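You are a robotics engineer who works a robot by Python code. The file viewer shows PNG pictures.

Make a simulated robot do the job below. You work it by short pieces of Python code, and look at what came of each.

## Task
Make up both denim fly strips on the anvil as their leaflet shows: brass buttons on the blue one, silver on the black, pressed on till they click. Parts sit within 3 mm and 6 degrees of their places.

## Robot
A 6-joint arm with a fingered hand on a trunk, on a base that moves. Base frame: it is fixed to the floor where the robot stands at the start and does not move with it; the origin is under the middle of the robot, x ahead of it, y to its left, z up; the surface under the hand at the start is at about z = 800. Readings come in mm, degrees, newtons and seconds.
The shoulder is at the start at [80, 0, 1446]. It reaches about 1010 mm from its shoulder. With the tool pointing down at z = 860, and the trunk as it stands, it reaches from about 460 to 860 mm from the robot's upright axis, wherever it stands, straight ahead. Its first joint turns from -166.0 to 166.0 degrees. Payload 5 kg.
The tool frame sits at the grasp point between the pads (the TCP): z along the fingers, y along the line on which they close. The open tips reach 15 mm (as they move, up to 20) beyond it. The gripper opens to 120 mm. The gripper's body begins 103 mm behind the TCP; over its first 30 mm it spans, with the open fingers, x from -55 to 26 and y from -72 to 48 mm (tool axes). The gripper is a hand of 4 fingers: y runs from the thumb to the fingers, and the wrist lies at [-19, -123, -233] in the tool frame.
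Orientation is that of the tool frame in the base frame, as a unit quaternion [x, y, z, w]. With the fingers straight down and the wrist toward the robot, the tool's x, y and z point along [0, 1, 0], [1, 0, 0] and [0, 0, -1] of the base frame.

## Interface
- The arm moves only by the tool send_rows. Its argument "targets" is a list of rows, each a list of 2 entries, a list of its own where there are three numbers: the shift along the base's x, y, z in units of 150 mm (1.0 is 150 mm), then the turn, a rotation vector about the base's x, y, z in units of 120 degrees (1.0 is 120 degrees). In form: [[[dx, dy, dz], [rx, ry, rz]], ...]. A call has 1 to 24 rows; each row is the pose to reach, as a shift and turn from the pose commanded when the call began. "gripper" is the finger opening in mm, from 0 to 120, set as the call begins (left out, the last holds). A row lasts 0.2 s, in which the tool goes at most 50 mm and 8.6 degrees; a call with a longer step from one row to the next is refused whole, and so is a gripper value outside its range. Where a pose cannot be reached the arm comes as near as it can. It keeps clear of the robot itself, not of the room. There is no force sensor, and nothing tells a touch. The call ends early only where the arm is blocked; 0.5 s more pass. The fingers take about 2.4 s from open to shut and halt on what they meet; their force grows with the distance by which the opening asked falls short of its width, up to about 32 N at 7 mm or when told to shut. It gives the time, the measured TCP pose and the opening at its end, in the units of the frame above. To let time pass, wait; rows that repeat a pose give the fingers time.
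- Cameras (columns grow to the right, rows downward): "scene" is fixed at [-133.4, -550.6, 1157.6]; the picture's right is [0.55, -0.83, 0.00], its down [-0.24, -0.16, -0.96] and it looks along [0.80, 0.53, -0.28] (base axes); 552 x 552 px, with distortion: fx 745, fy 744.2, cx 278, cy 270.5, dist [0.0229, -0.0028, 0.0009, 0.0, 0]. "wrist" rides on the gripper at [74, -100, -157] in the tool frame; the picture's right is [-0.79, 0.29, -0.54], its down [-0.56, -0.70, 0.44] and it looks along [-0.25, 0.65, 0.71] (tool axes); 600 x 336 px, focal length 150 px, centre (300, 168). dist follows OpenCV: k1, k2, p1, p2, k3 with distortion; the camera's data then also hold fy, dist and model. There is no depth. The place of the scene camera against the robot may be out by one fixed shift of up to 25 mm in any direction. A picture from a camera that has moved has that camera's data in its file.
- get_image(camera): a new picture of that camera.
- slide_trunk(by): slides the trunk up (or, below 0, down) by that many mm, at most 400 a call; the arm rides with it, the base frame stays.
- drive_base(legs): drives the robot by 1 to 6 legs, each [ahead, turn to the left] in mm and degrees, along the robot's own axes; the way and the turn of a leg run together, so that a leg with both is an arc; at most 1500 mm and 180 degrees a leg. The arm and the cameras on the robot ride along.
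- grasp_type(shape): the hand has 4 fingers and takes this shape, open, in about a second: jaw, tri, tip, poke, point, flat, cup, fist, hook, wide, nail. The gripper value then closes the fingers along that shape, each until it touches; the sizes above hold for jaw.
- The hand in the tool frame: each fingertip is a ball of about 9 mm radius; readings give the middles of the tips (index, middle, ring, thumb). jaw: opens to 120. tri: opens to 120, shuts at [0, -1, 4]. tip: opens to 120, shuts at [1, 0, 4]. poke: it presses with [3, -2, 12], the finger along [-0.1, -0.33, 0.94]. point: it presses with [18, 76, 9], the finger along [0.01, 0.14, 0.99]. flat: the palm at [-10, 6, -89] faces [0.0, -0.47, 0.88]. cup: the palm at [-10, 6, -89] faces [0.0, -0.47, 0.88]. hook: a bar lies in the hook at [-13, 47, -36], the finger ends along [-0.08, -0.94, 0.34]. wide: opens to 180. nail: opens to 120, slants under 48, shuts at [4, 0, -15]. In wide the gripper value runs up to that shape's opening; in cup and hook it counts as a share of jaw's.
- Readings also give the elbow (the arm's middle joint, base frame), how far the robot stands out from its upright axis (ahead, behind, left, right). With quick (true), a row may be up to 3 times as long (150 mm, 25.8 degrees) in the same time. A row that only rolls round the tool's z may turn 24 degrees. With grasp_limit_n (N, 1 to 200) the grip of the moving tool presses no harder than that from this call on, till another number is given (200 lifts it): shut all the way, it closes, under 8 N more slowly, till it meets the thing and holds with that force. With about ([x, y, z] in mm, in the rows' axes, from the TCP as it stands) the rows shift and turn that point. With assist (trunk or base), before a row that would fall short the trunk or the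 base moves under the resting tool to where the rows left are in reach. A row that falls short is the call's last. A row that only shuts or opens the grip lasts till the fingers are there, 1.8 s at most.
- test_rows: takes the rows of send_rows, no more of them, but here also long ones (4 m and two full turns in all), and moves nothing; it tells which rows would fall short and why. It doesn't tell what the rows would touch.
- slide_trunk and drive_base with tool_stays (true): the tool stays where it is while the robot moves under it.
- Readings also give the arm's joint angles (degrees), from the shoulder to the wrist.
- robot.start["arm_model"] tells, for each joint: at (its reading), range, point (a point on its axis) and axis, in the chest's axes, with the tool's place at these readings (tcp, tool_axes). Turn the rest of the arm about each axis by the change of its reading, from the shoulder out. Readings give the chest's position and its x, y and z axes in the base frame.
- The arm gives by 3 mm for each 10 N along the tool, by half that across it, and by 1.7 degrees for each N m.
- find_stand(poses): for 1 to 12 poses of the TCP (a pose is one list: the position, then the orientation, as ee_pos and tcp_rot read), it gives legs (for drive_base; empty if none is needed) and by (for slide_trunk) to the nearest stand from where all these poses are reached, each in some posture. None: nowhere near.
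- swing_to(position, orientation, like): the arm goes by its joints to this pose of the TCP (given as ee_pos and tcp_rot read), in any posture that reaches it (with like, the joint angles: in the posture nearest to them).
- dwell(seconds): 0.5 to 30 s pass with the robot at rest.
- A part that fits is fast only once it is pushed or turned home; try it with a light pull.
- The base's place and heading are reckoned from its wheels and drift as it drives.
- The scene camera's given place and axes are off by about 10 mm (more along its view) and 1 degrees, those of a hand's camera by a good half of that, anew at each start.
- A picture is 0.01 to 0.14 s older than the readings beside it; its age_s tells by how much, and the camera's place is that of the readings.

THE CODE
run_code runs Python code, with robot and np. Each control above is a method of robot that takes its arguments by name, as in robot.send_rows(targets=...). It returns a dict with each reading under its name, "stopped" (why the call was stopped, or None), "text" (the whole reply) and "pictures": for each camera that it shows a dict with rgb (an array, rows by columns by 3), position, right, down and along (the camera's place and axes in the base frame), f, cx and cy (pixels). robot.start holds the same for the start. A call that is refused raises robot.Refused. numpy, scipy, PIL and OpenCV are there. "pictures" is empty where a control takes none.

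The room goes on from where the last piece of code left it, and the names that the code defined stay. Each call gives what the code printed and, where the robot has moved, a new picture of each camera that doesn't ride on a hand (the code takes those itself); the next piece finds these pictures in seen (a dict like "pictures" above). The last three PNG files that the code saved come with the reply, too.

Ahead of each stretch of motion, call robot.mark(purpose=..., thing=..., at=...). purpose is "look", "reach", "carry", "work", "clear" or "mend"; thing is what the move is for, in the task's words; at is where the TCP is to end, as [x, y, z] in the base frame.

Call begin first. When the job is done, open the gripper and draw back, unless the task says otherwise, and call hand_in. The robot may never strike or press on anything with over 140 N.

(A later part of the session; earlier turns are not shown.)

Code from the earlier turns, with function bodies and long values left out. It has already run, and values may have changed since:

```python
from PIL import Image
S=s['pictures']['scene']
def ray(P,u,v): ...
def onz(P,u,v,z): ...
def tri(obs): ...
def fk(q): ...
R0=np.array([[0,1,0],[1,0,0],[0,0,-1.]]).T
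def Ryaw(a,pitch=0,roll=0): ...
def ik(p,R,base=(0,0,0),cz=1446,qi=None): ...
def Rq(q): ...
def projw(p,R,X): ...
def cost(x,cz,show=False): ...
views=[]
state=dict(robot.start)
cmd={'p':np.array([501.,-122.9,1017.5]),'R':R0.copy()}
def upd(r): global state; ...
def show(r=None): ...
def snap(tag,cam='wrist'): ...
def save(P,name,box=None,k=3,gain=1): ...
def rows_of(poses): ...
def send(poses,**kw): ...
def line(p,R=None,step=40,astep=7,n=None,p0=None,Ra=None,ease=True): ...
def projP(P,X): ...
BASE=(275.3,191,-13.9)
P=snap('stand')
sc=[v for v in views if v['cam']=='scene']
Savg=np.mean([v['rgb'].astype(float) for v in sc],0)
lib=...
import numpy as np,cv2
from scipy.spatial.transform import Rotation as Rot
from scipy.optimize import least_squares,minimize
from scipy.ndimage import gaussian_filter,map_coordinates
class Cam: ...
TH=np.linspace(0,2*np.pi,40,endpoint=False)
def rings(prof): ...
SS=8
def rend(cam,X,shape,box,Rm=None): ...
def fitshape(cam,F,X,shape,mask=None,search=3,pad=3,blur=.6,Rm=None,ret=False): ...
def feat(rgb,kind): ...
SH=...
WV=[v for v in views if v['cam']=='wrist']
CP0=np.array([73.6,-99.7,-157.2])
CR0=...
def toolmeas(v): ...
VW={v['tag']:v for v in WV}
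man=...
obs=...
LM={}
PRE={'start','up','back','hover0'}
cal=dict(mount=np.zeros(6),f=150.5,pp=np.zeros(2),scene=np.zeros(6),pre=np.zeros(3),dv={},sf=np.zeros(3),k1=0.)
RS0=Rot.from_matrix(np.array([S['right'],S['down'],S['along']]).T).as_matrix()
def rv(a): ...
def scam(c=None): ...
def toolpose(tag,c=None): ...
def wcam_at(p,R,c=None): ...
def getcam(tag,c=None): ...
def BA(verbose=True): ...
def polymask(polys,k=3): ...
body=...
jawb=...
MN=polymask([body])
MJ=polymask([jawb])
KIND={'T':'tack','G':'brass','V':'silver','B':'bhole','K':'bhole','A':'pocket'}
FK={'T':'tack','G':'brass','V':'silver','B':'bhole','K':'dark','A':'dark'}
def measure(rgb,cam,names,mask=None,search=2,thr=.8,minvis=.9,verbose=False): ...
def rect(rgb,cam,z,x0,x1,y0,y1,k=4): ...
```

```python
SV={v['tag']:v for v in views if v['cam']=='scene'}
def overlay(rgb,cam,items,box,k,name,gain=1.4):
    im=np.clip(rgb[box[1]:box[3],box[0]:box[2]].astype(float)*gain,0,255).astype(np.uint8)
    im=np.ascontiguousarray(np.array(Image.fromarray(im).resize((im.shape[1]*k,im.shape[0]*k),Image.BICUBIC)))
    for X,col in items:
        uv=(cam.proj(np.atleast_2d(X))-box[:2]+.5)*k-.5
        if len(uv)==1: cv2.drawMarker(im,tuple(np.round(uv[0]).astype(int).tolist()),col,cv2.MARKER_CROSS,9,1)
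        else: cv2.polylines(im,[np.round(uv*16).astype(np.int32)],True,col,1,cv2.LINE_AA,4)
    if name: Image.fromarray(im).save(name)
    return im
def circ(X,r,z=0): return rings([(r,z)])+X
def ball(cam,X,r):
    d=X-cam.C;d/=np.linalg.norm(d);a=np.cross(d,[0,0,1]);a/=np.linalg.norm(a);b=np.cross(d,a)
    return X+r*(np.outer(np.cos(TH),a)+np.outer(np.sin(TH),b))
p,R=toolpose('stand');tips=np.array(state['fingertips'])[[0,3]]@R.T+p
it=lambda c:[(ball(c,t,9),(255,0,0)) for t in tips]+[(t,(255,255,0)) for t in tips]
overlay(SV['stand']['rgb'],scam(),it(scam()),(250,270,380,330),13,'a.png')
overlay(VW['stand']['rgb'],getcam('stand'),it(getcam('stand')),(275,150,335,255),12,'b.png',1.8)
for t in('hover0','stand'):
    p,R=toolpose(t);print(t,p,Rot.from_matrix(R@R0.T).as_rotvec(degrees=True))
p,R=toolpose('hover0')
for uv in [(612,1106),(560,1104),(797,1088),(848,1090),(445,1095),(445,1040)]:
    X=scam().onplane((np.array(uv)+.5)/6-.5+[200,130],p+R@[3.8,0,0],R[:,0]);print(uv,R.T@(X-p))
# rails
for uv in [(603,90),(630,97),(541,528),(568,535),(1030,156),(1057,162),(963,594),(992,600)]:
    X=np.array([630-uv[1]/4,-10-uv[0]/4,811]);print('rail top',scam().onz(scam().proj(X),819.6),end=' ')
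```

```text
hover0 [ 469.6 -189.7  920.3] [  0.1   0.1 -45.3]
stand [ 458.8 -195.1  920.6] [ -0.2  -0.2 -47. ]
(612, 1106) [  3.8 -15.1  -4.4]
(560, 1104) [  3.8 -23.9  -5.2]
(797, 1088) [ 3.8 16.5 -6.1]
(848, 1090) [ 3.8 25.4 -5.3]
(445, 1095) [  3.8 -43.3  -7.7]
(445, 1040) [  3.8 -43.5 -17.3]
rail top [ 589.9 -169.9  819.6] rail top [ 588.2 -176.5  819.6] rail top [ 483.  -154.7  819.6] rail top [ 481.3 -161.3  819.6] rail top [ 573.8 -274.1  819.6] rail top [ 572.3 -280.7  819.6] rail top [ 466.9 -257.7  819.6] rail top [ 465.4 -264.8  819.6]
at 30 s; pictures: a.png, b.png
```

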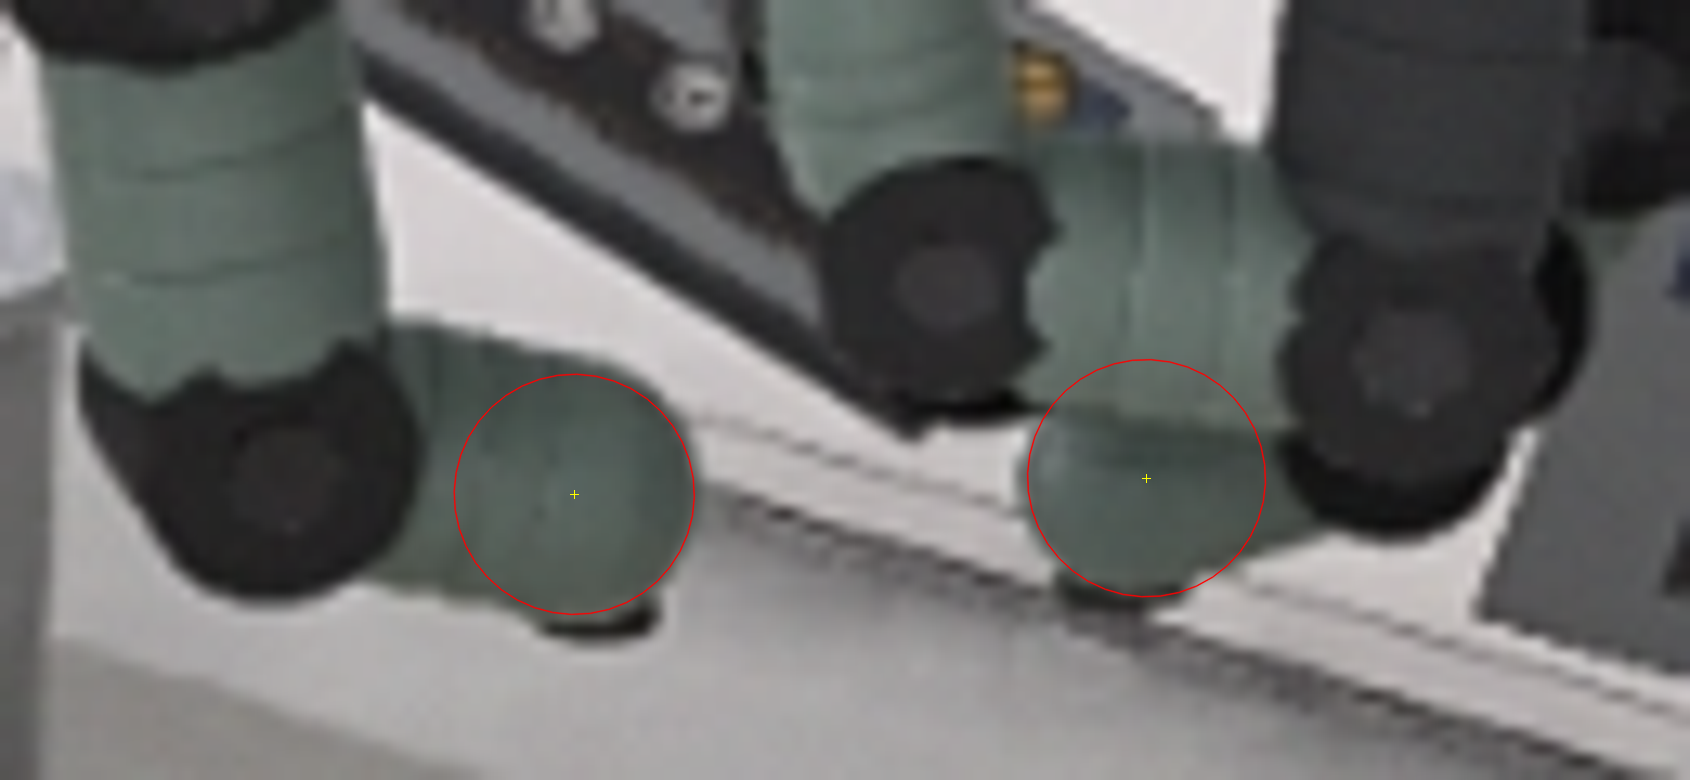

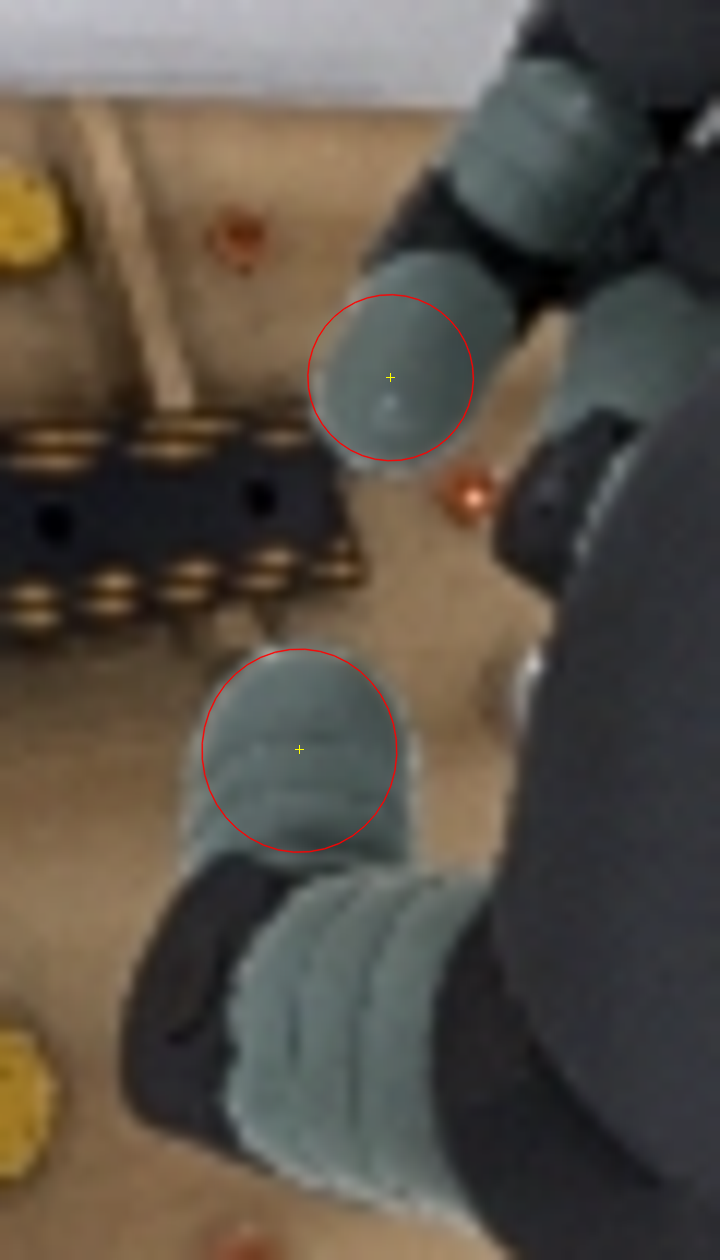

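```python
present=set(n for n in LM if n[0] in 'TGVBA')
log=[]
def handmask(tips=None,cam=None,extra=1.5):
    # hand body + the two pinching fingers as now bent
    tips=np.array(state['fingertips'] if tips is None else tips);c=wcam_at(np.zeros(3),np.eye(3))
    m=polymask([[(1800,480),(1600,505),(1400,420),(1200,395),(1090,358),(1030,370),(955,435),(925,485),(945,560),(940,660),(890,655),(848,700),(858,742),(930,762),(990,792),(1040,775),(1170,655),(1280,820),(1470,935),(1530,1008),(1800,1008)]]).astype(np.uint8)
    for t,d,r in((tips[0],[0,22,-7],9.3),(tips[3],[6,-22,-3],10.2)):
        pts=np.concatenate([c.proj(ball(c,t,r+extra)),c.proj(ball(c,t+d,r+2+extra))])
        cv2.fillConvexPoly(m,cv2.convexHull(np.round(pts*16).astype(np.int32)),0,8,4)
    return m>0
def solve1(tag):
    o=np.array(list(obs[tag].values()));X=np.array([LM[n] for n in obs[tag]]);X[:,2]+=o[:,3]
    def res(d):
        cal['dv'][tag]=d;e=((getcam(tag).proj(X)-o[:,:2])/o[:,2:3]).ravel()
        return np.r_[e/(1+(e/2.5)**2)**.25,d/[.7,.7,.7,.12,.12,.12]]
    r=least_squares(res,np.zeros(6));cal['dv'][tag]=r.x
    return np.sqrt(((getcam(tag).proj(X)-o[:,:2])**2).mean())
def locate(tag,skip=(),mask=None,quiet=False,search=2,P=None):
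    P=P or snap(tag);VW[tag]=P;P.setdefault('cmd',(cmd['p'].copy(),cmd['R'].copy()));cal['dv'][tag]=np.zeros(6)
    m=handmask(P['st']['fingertips']) if mask is None else mask
    cam=getcam(tag);names=[n for n in present if n not in skip and cam.depth(LM[n])>40 and np.linalg.norm(LM[n]-cam.C)<520]
    o=measure(P['rgb'],cam,names,m,search=search,thr=.86)
    rms=-1
    if o: obs[tag]=o;rms=solve1(tag)
    p,R=toolpose(tag);P['err']=p-P['cmd'][0];P['rerr']=Rot.from_matrix(R@P['cmd'][1].T).as_rotvec(degrees=True)
    if not quiet:
        with np.printoptions(precision=2): print(tag,'n',len(o),'rms %.2f'%rms,'p',p,'err',P['err'],P['rerr'],'dv',cal['dv'][tag][:3],'w',P['st']['width'],'tips',P['st']['fingertips'][0],P['st']['fingertips'][3])
    return p,R
def intool(tag,X):
    p,R=toolpose(tag);return R.T@(np.array(X)-p)
def tcp_for(X,R,off): return np.array(X)-R@np.array(off)
ZB=810.5
Rp=Ryaw(-8);X=LM['T1'].copy();X[2]=ZB
tgt=tcp_for(X,Rp,[4,.4,-5])
robot.mark(purpose='reach',thing='first tack',at=tgt.tolist())
ps_=line(tgt+[0,0,22],Rp);print(robot.test_rows(targets=rows_of(ps_))['text'])
send(ps_);show()
locate('t1h');print(intool('t1h',X))
Sx=snap('t1h','scene');SV['t1h']=Sx
save(Sx,'a.png',(150,350,290,450),11,1.4);save(VW['t1h'],'w.png',gain=1.4)
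```

```text
every row is in reach
fingertips at the last pose, as now bent (base frame): [[406.0, -120.0, 842.0], [378.0, -132.0, 883.0], [371.0, -153.0, 893.0], [363.0, -115.0, 844.0]]
t 32.0 p [383.9, -124.2, 827.4] rv [ 0.  -0.5 -8.1] w 23.7 q [94.0, -9.5, 0.0, 106.9, 37.8, -101.8, -93.3] elb [363.9, 200.1, 1053.8] cz [276.5, 189.9, 1462.6] base [279.5, 191.6, -13.9] stop None
t1h n 10 rms 0.14 p [ 384.28 -124.37  827.88] err [ 0.65 -3.36  0.38] [-0.02 -0.48 -0.14] dv [ 0.43 -0.41  0.44] w 23.7 tips [4.8, 22.4, -14.3] [2.8, -22.1, -15.6]
[ 7.2 -0.9 17.4]
at 32 s; pictures: scene, a.png, w.png
```

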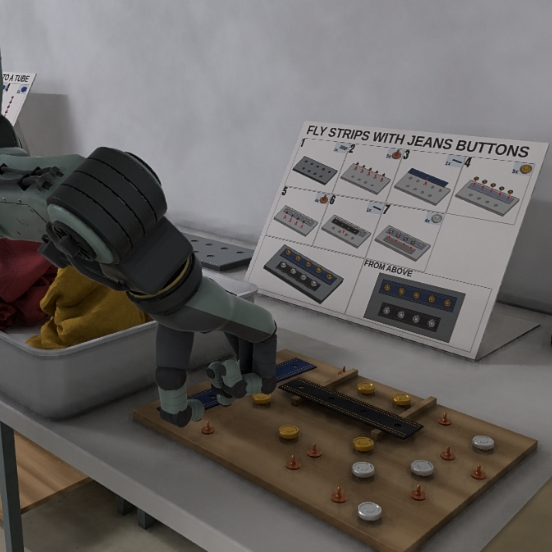

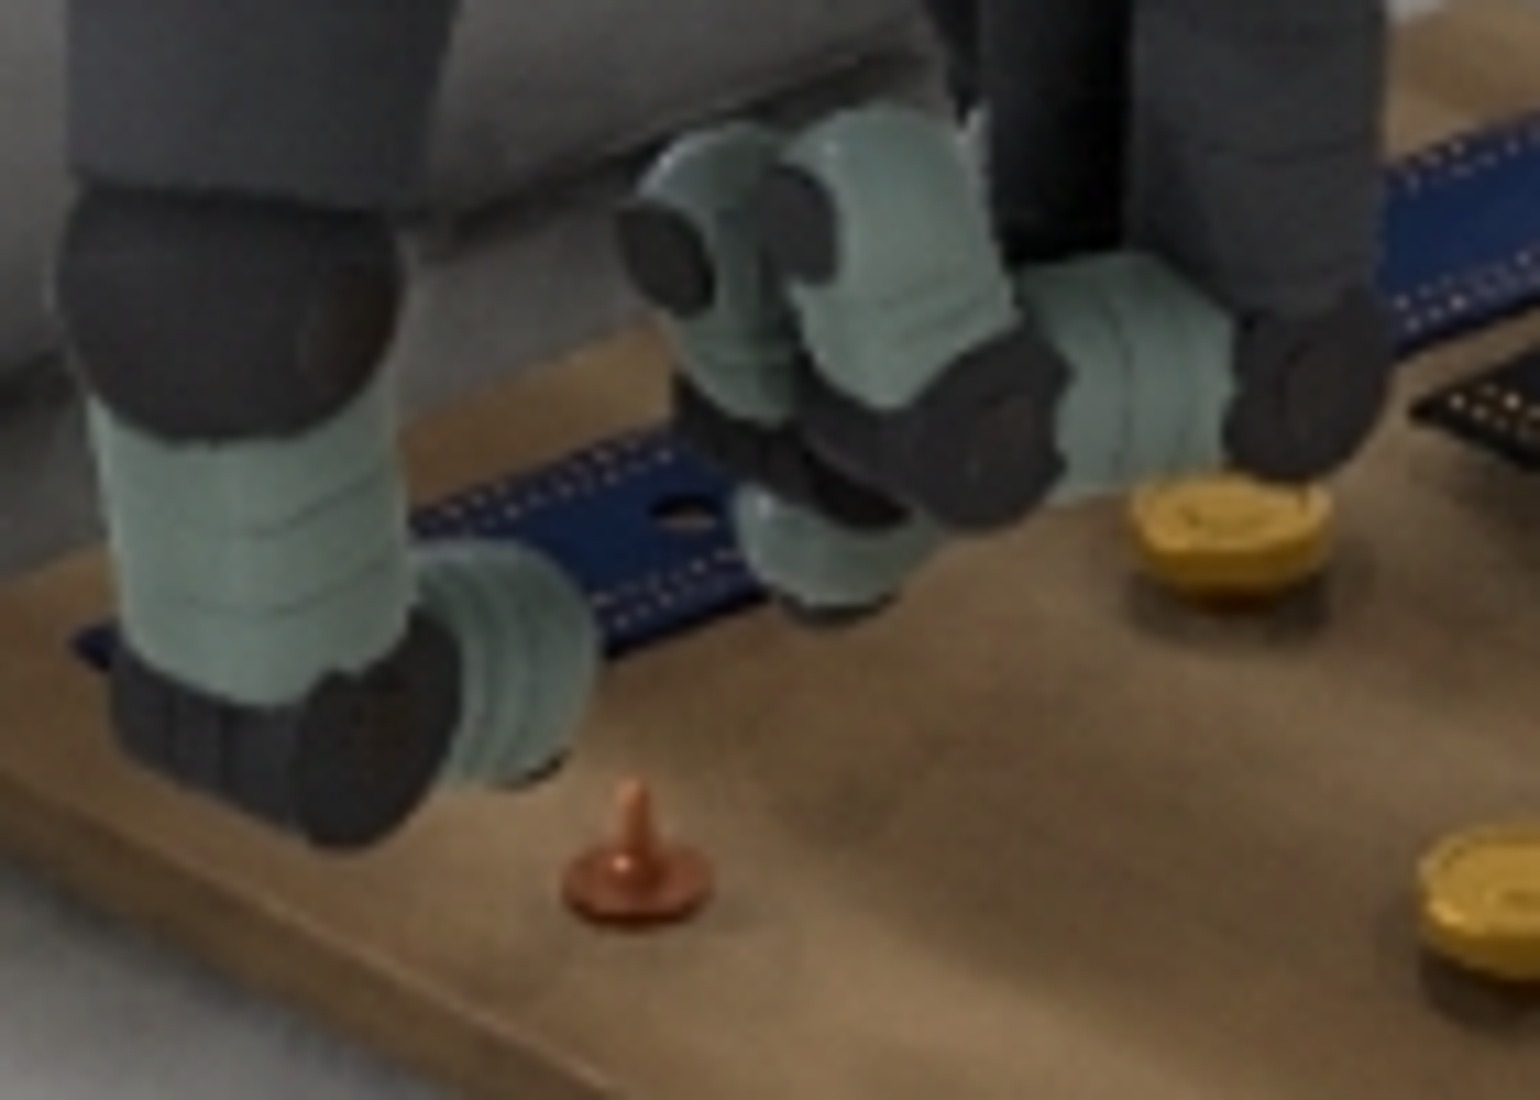

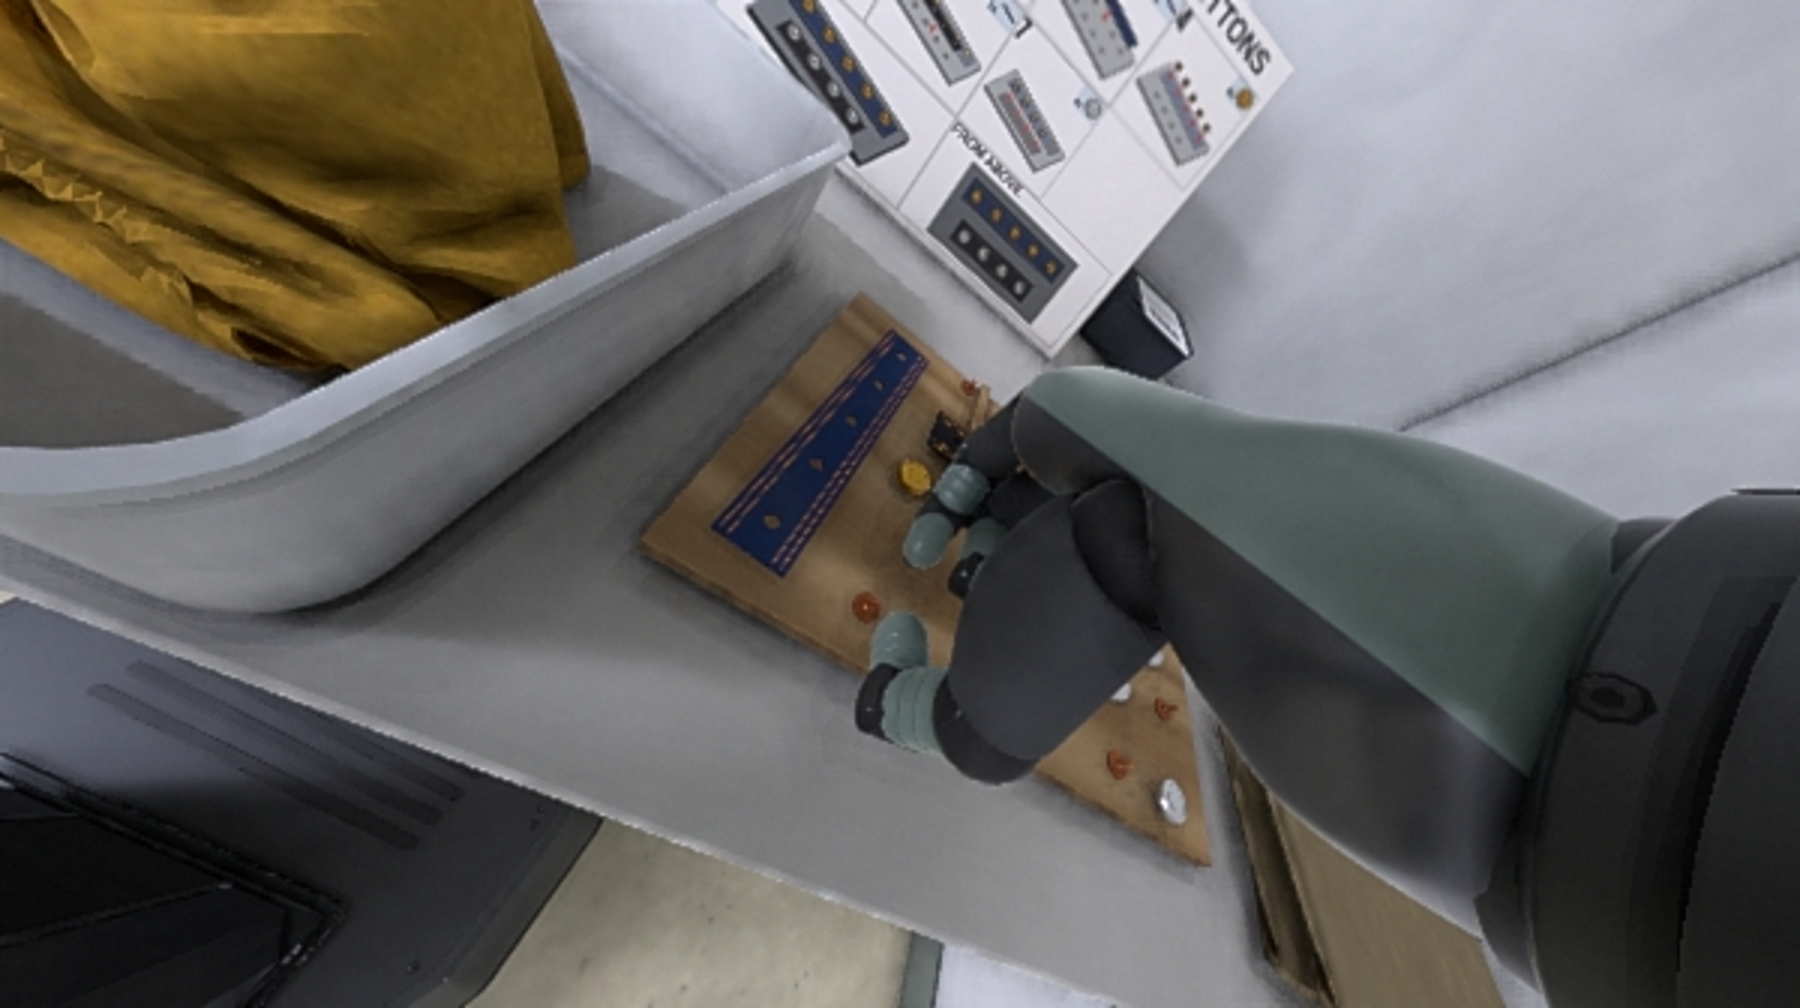

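```python
d=np.abs(SV['t1h']['rgb'].astype(float)-SV['stand']['rgb']).max(2)
save(np.dstack([d*3]*3),'a.png',(100,320,552,552),3)
c=getcam('t1h');g=c.onz(np.array([915.5/3-.5,477.5/3-.5]),818);g2=scam().onz(np.array([150+1232/11-.5,350+530/11-.5]),818);print(g,g2)
def retire(n):
    present.discard(n)
def rename(n,new,X):
    present.discard(n);LM[new]=np.array(X,float);present.add(new)
rename('G1','G6',[g[0],g[1],ZB])
o=measure(SV['t1h']['rgb'],scam(),sorted(n for n in present if n[0] in 'TGV'),verbose=True)
```

```text
[ 465.8 -126.3  818. ] [ 464.8 -126.5  818. ]
G2 [-0.01, -0.02] 0.93 1.0; G3 [0.11, -0.11] 0.91 1.0; G4 [-0.02, 0.13] 0.91 1.0; G5 [-0.11, -0.16] 0.88 1.0; G6 [-0.87, 0.52] 0.86 1.0; T1 [0.11, -0.13] 0.94 1.0; T2 [-0.02, 0.1] 0.92 1.0; T3 [0.03, 0.01] 0.94 1.0; T4 [-0.04, -0.04] 0.96 1.0; T5 [0.09, 0.03] 0.94 1.0; T6 [-0.04, 0.11] 0.96 1.0; T7 [0.11, 0.02] 0.96 1.0; T8 [-0.01, 0.05] 0.93 1.0; T9 [-0.45, -2.0] 0.65 1.0; V1 [0.1, -0.09] 0.92 1.0; V2 [0.09, -0.14] 0.91 1.0; V3 [0.36, -0.12] 0.9 1.0; V4 [0.02, -0.0] 0.94 1.0;
at 32 s; pictures: a.png
```

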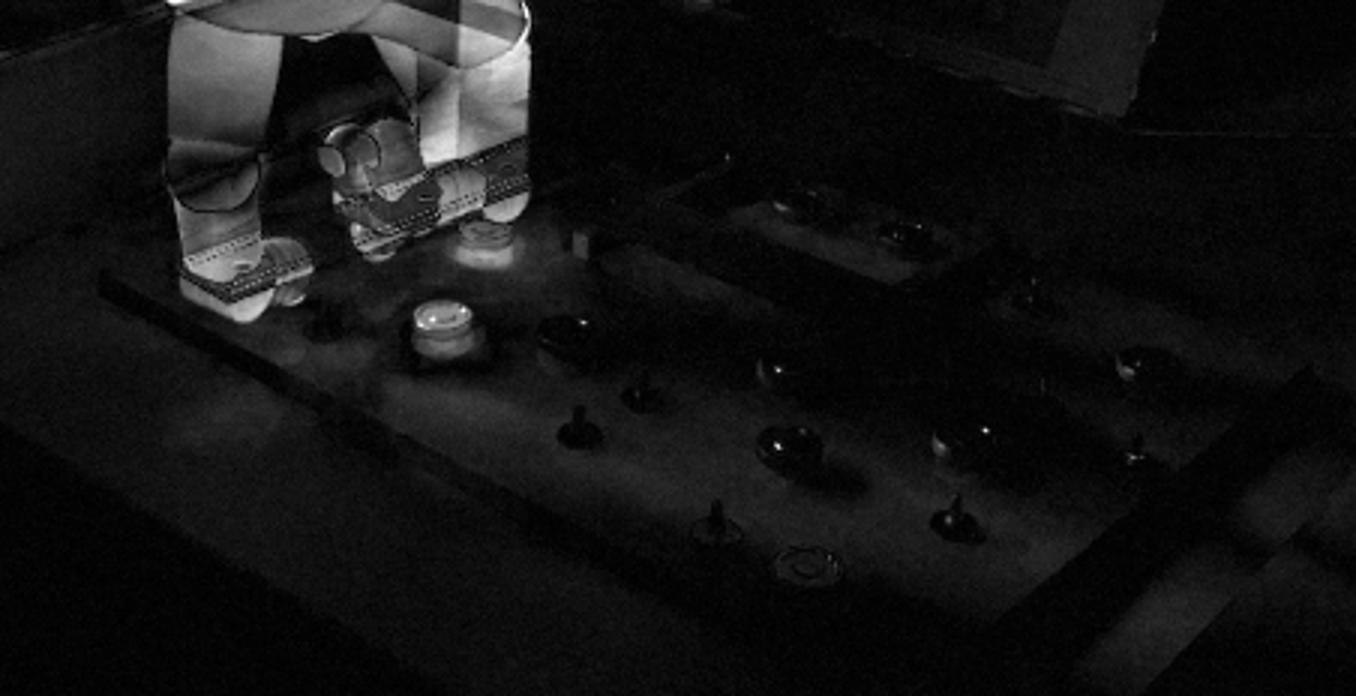

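```python
def corr_to(tag,ptrue,Rtrue=None,rot=True):
    # command that should bring the true pose to ptrue, given the error seen in view tag
    v=VW[tag];Rtrue=v['cmd'][1] if Rtrue is None else Rtrue
    return np.array(ptrue)-v['err'],(rv(-v['rerr'])@Rtrue if rot else Rtrue)
p1,R1=corr_to('t1h',tgt,Rp,rot=False)
send(line(p1+[0,0,6],R1,n=3,ease=False)+line(p1,R1,n=2,p0=p1+[0,0,6],ease=False));show()
locate('t1d');print(intool('t1d',X))
def closeup(tag,Xc,extra=(),k=14,half=(50,32)):
    Sx=snap(tag,'scene');SV[tag]=Sx;u,v=scam().proj(Xc).astype(int)
    a=overlay(Sx['rgb'],scam(),extra,(max(0,u-half[0]),max(0,v-half[1]-8),min(552,u+half[0]),min(552,v+half[1]-8)),k,None,1.6)
    b=overlay(VW[tag]['rgb'],getcam(tag),extra,(280,170,325,170+a.shape[0]//k),k,None,1.7)
    im=np.hstack([a,b]);Image.fromarray(im).save('c_%s.png'%tag);return im
closeup('t1d',X,k=12);
```

```text
t 33.3 p [383.2, -117.4, 807.0] rv [ 0.1 -0.4 -8.1] w 23.7 q [94.3, -10.2, 0.0, 103.9, 37.3, -99.1, -95.8] elb [366.1, 204.4, 1057.2] cz [276.4, 189.9, 1462.6] base [279.5, 191.6, -13.9] stop None
t1d n 8 rms 0.11 p [ 384.25 -118.59  806.36] err [ 1.28 -0.94  1.24] [ 0.12 -0.37 -0.13] dv [ 0.83 -0.53  0.14] w 23.7 tips [4.8, 22.4, -14.3] [2.8, -22.1, -15.6]
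[ 1.5  0.1 -4.1]
at 33 s; pictures: scene, c_t1d.png
```

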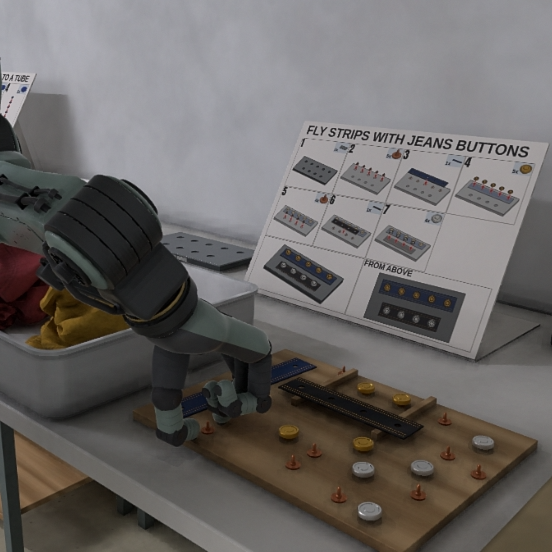

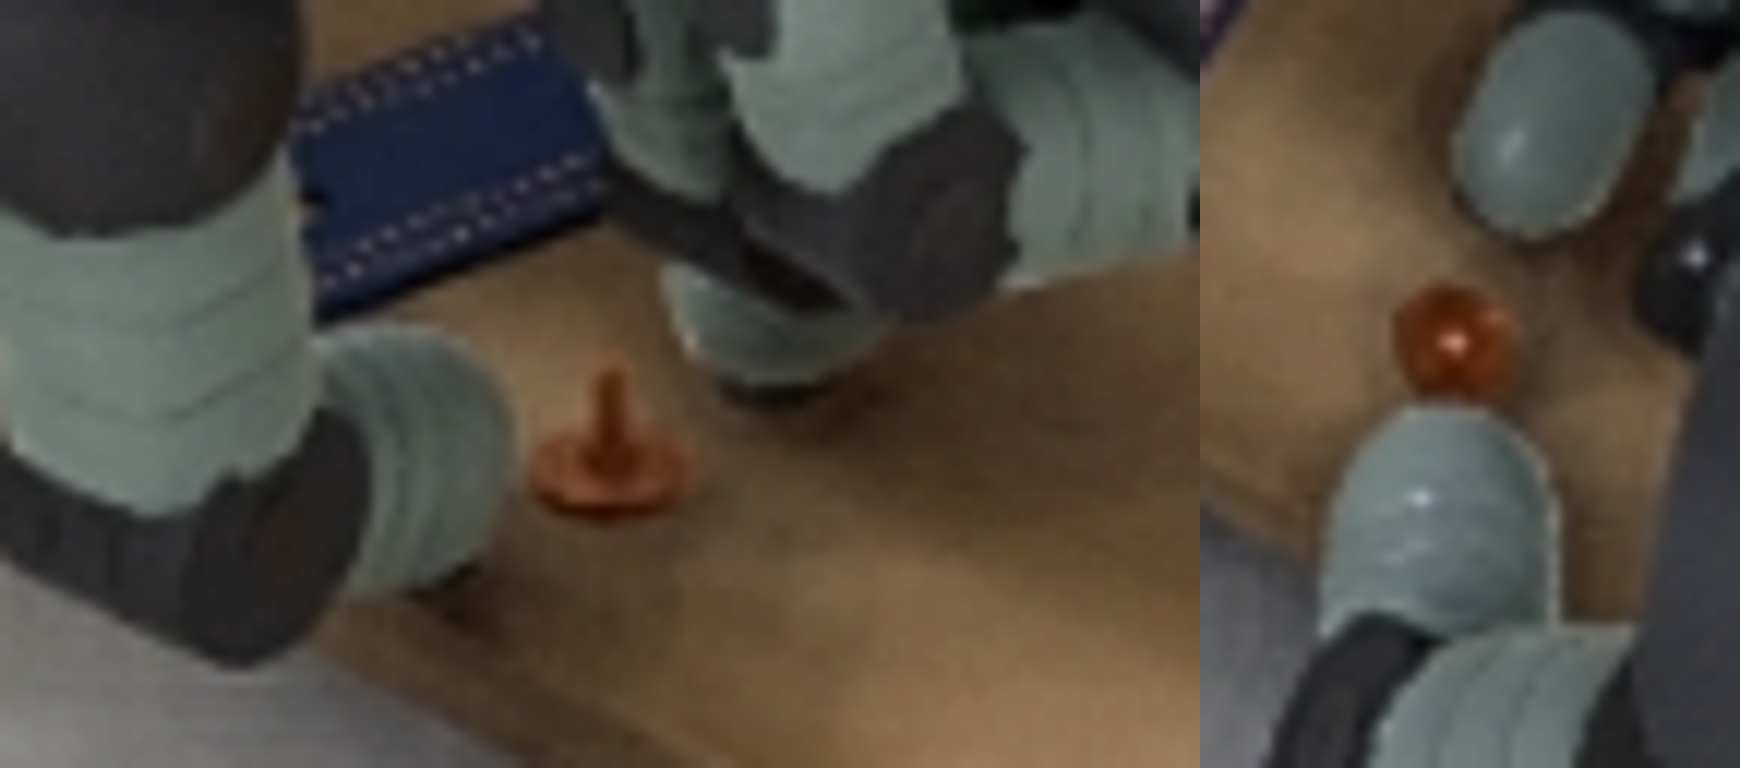

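```python
d=Rp@np.array([1.5-4,0,0])
send(line(cmd['p']+d+[0,0,-.5],n=2,ease=False));show()
locate('t1e');print(intool('t1e',X))
```

```text
t 33.8 p [384.2, -119.1, 804.2] rv [ 0.1 -0.4 -8.1] w 23.7 q [94.2, -10.0, 0.0, 103.5, 37.3, -99.0, -95.8] elb [365.3, 202.6, 1056.0] cz [276.4, 189.8, 1462.6] base [279.5, 191.6, -13.9] stop None
t1e n 8 rms 0.12 p [ 384.18 -120.    805.18] err [1.55 0.13 0.56] [ 0.1  -0.36 -0.17] dv [-0.08 -0.61 -0.06] w 23.7 tips [4.8, 22.4, -14.3] [2.8, -22.1, -15.6]
[ 2.9  0.  -5.3]
at 34 s; pictures: scene
```

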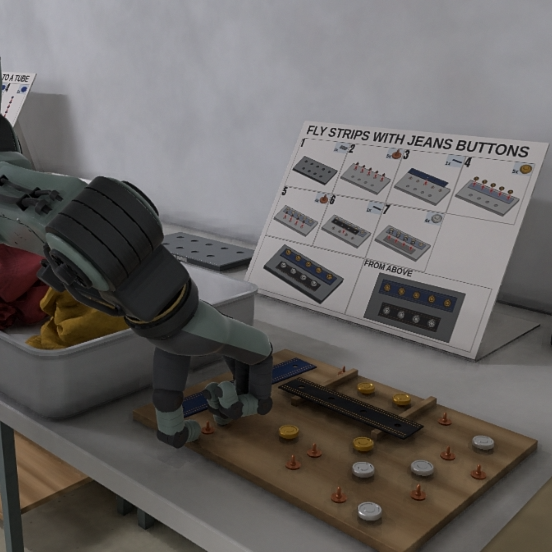

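```python
send(line(cmd['p']+Rp@np.array([-1,0,0])+[0,0,-1.2],n=2,ease=False));show()
locate('t1f');print(intool('t1f',X));closeup('t1f',X,k=12);
```

```text
t 34.6 p [382.4, -119.4, 803.8] rv [ 0.1 -0.6 -8.1] w 24.0 q [94.4, -9.9, 0.0, 103.3, 37.3, -99.0, -96.0] elb [363.7, 204.0, 1053.7] cz [276.5, 190.1, 1462.6] base [279.5, 191.6, -13.9] stop None
t1f n 8 rms 0.11 p [ 383.46 -120.37  804.62] err [0.97 0.75 1.2 ] [ 0.11 -0.52 -0.11] dv [ 0.85 -0.55  0.09] w 24.0 tips [3.9, 20.6, -14.5] [2.8, -22.1, -15.6]
[ 3.4  0.7 -5.9]
at 35 s; pictures: scene, c_t1f.png
```

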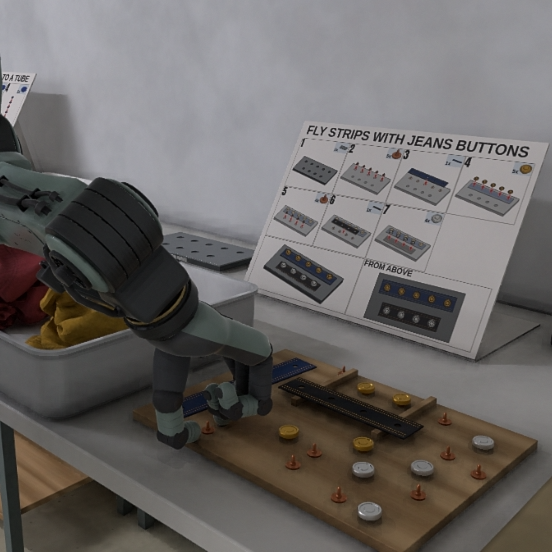

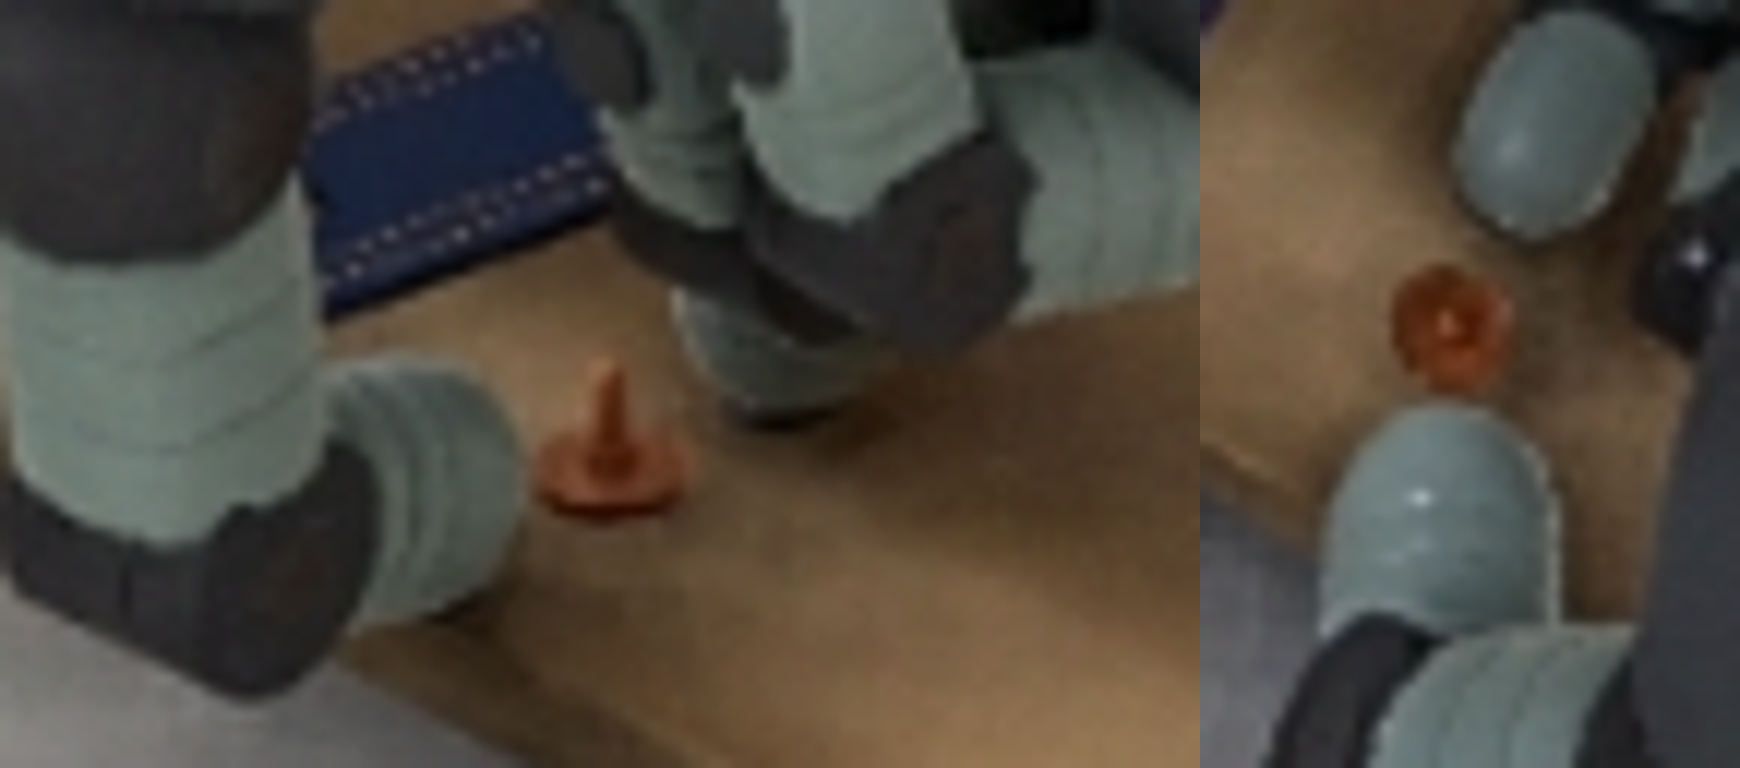

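```python
def hold(n=1): return [(cmd['p'].copy(),cmd['R'].copy())]*n
send(hold(),gripper=0,grasp_limit_n=5);show()
locate('t1g',skip=['T1']);print(intool('t1g',X));closeup('t1g',X,k=12);
```

```text
t 35.3 p [382.4, -119.9, 803.6] rv [ 0.1 -0.4 -8.1] w 14.8 q [94.3, -9.8, 0.0, 103.2, 37.3, -98.9, -95.9] elb [363.7, 204.0, 1053.7] cz [276.5, 190.0, 1462.6] base [279.5, 191.6, -13.9] stop None
t1g n 8 rms 0.09 p [ 383.58 -120.86  804.46] err [1.09 0.26 1.04] [ 0.1  -0.45 -0.17] dv [ 0.97 -0.62  0.15] w 14.8 tips [5.2, 14.9, -14.1] [3.3, -16.3, -15.6]
[ 3.9  0.5 -6. ]
at 35 s; pictures: scene, c_t1g.png
```

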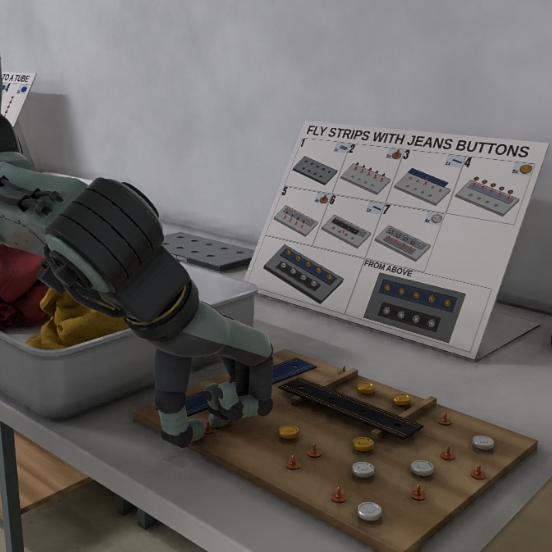

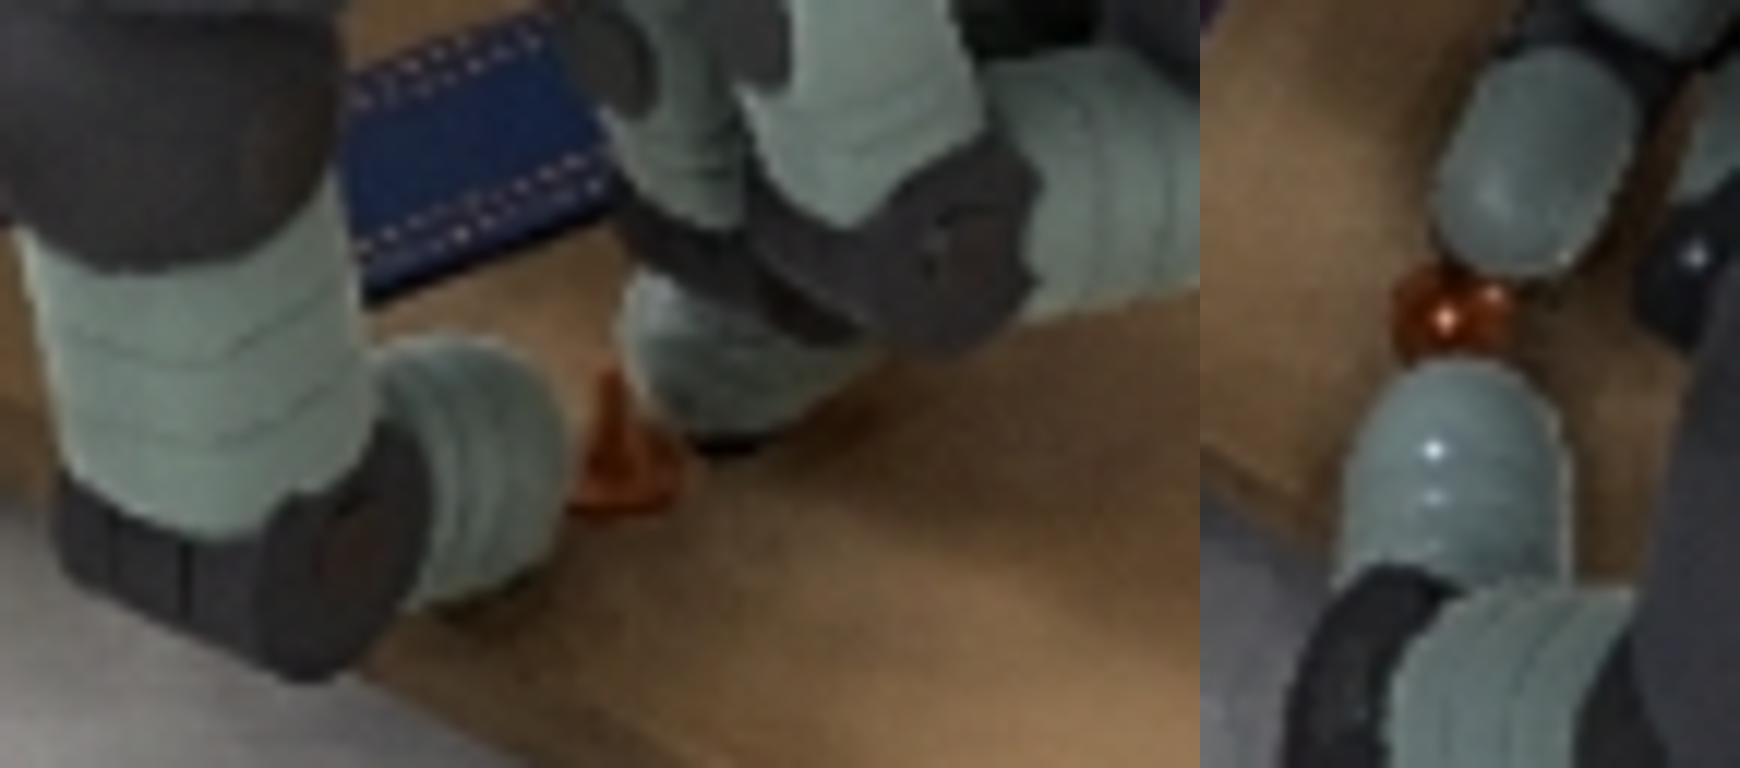

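```python
locate('t1g2',skip=['T1']);closeup('t1g2',X,k=12);
```

```text
t1g2 n 8 rms 0.09 p [ 383.63 -120.86  804.41] err [1.14 0.26 0.99] [ 0.1  -0.44 -0.19] dv [ 1.02 -0.62  0.11] w 14.8 tips [5.2, 14.9, -14.1] [3.3, -16.3, -15.6]
at 35 s; pictures: c_t1g2.png
```

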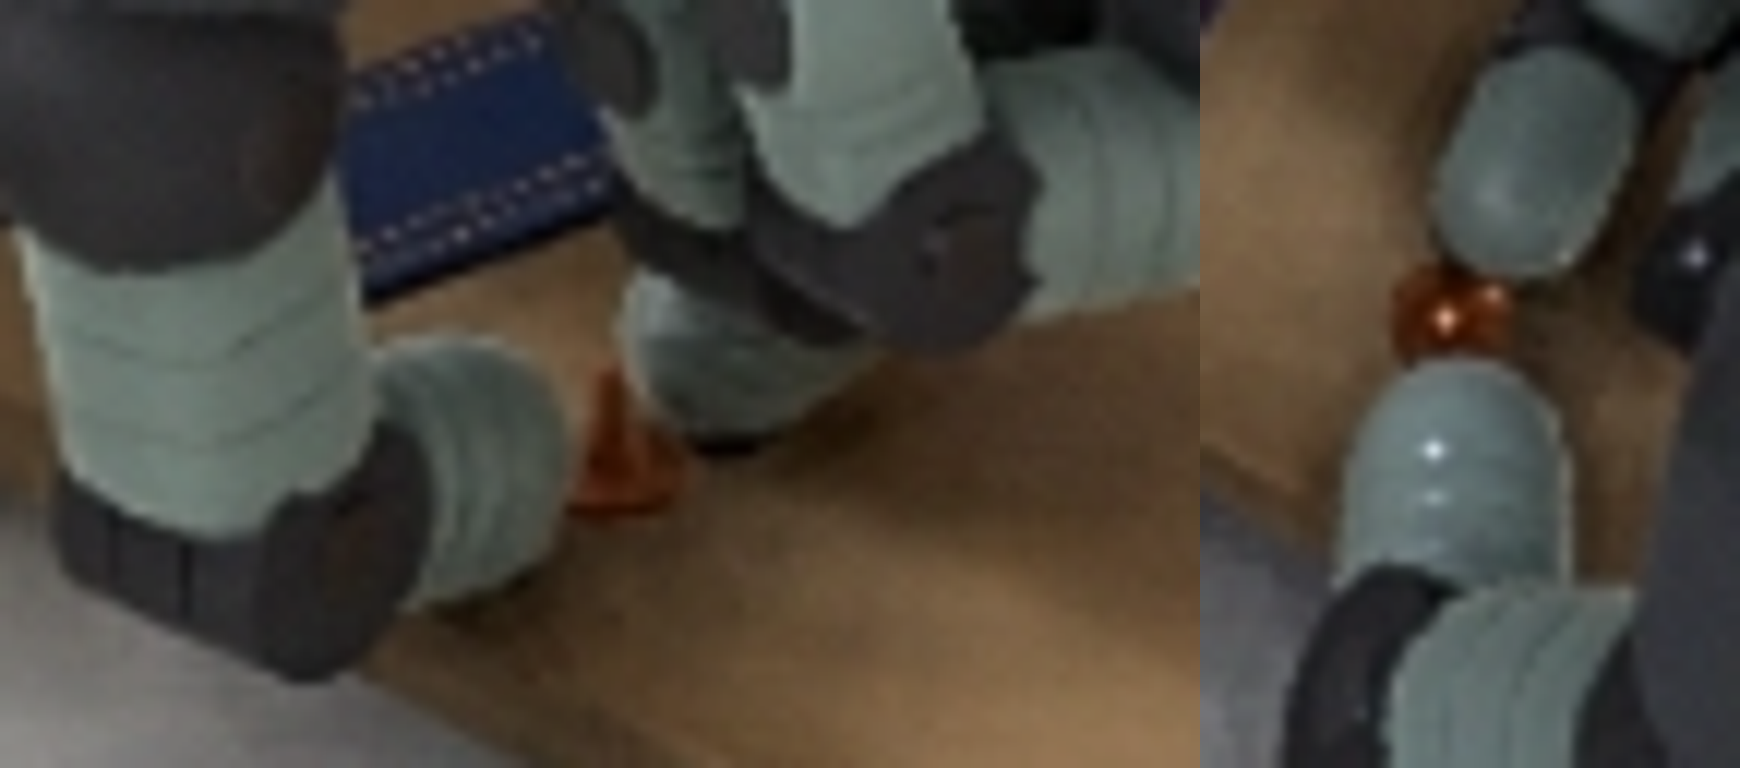

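```python
send(line(cmd['p']+[0,0,.6],n=3,ease=False));show()
locate('t1h2',skip=['T1']);print(intool('t1h2',X));closeup('t1h2',X,k=12);
```

```text
t 36.4 p [382.9, -121.1, 805.1] rv [ 0.1 -0.4 -8.2] w 5.7 q [94.3, -9.8, 0.0, 103.3, 37.3, -98.9, -95.9] elb [363.7, 204.0, 1053.7] cz [276.5, 189.9, 1462.6] base [279.5, 191.6, -13.9] stop None
t1h2 n 8 rms 0.10 p [ 383.55 -121.13  804.75] err [ 1.06 -0.01  0.73] [ 0.11 -0.38 -0.21] dv [ 0.45 -0.88 -0.6 ] w 5.7 tips [5.4, 10.1, -14.8] [3.8, -15.8, -16.3]
[ 4.1  0.5 -5.7]
at 36 s; pictures: scene, c_t1h2.png
```

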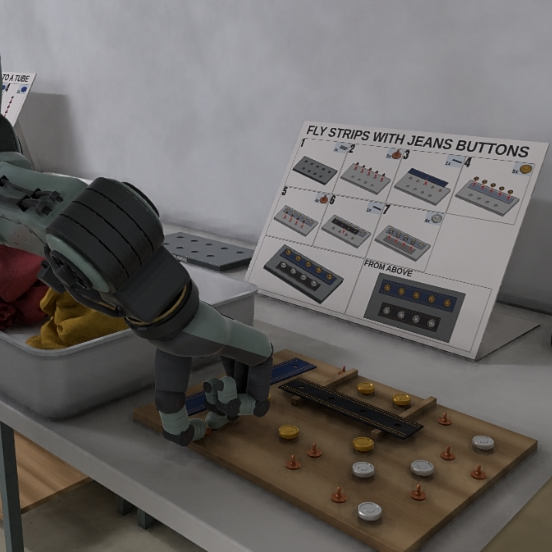

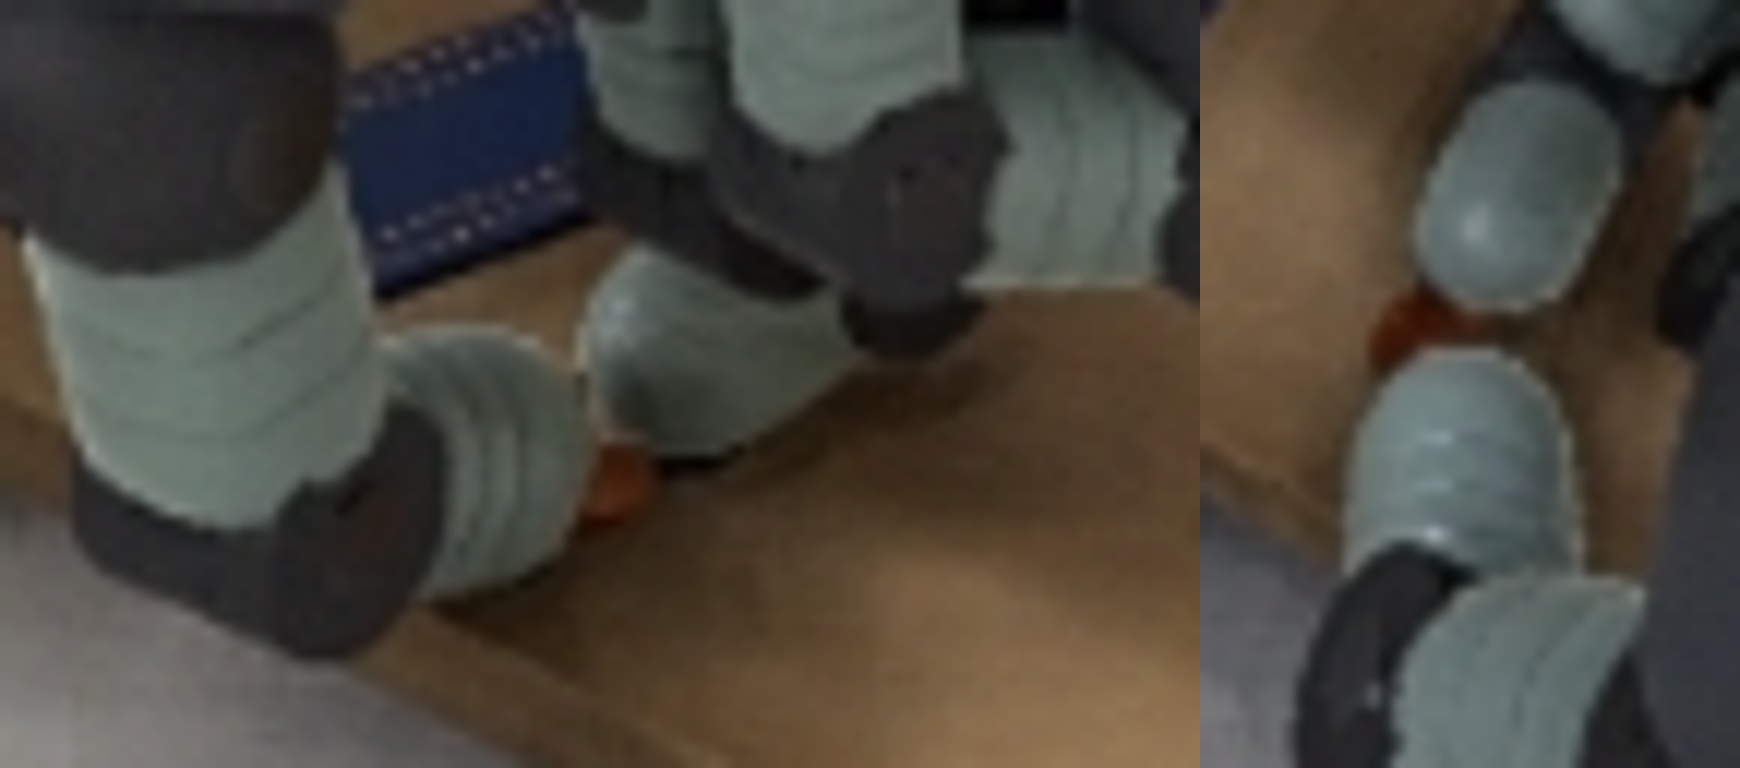

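```python
retire('T1')
robot.mark(purpose='carry',thing='first tack to the anvil',at=(LM['A3']+[0,0,-5]).tolist())
send(line(cmd['p']+[0,0,32],n=4,ease=False));show()
p,R=locate('t1l');closeup('t1l',p+R@[4,0,-5],k=12);
```

```text
t 37.6 p [382.9, -121.8, 837.4] rv [-0.1 -0.4 -8.1] w 5.3 q [94.3, -9.9, 0.0, 108.8, 37.9, -103.2, -92.6] elb [363.7, 204.0, 1053.7] cz [276.4, 190.0, 1462.6] base [279.5, 191.6, -13.9] stop None
t1l n 10 rms 0.19 p [ 383.17 -121.36  837.09] err [ 0.68 -0.24  1.07] [-0.03 -0.31 -0.17] dv [-0.07 -0.51 -0.13] w 5.3 tips [5.0, 9.7, -13.2] [3.8, -15.8, -16.3]
at 38 s; pictures: scene, c_t1l.png
```

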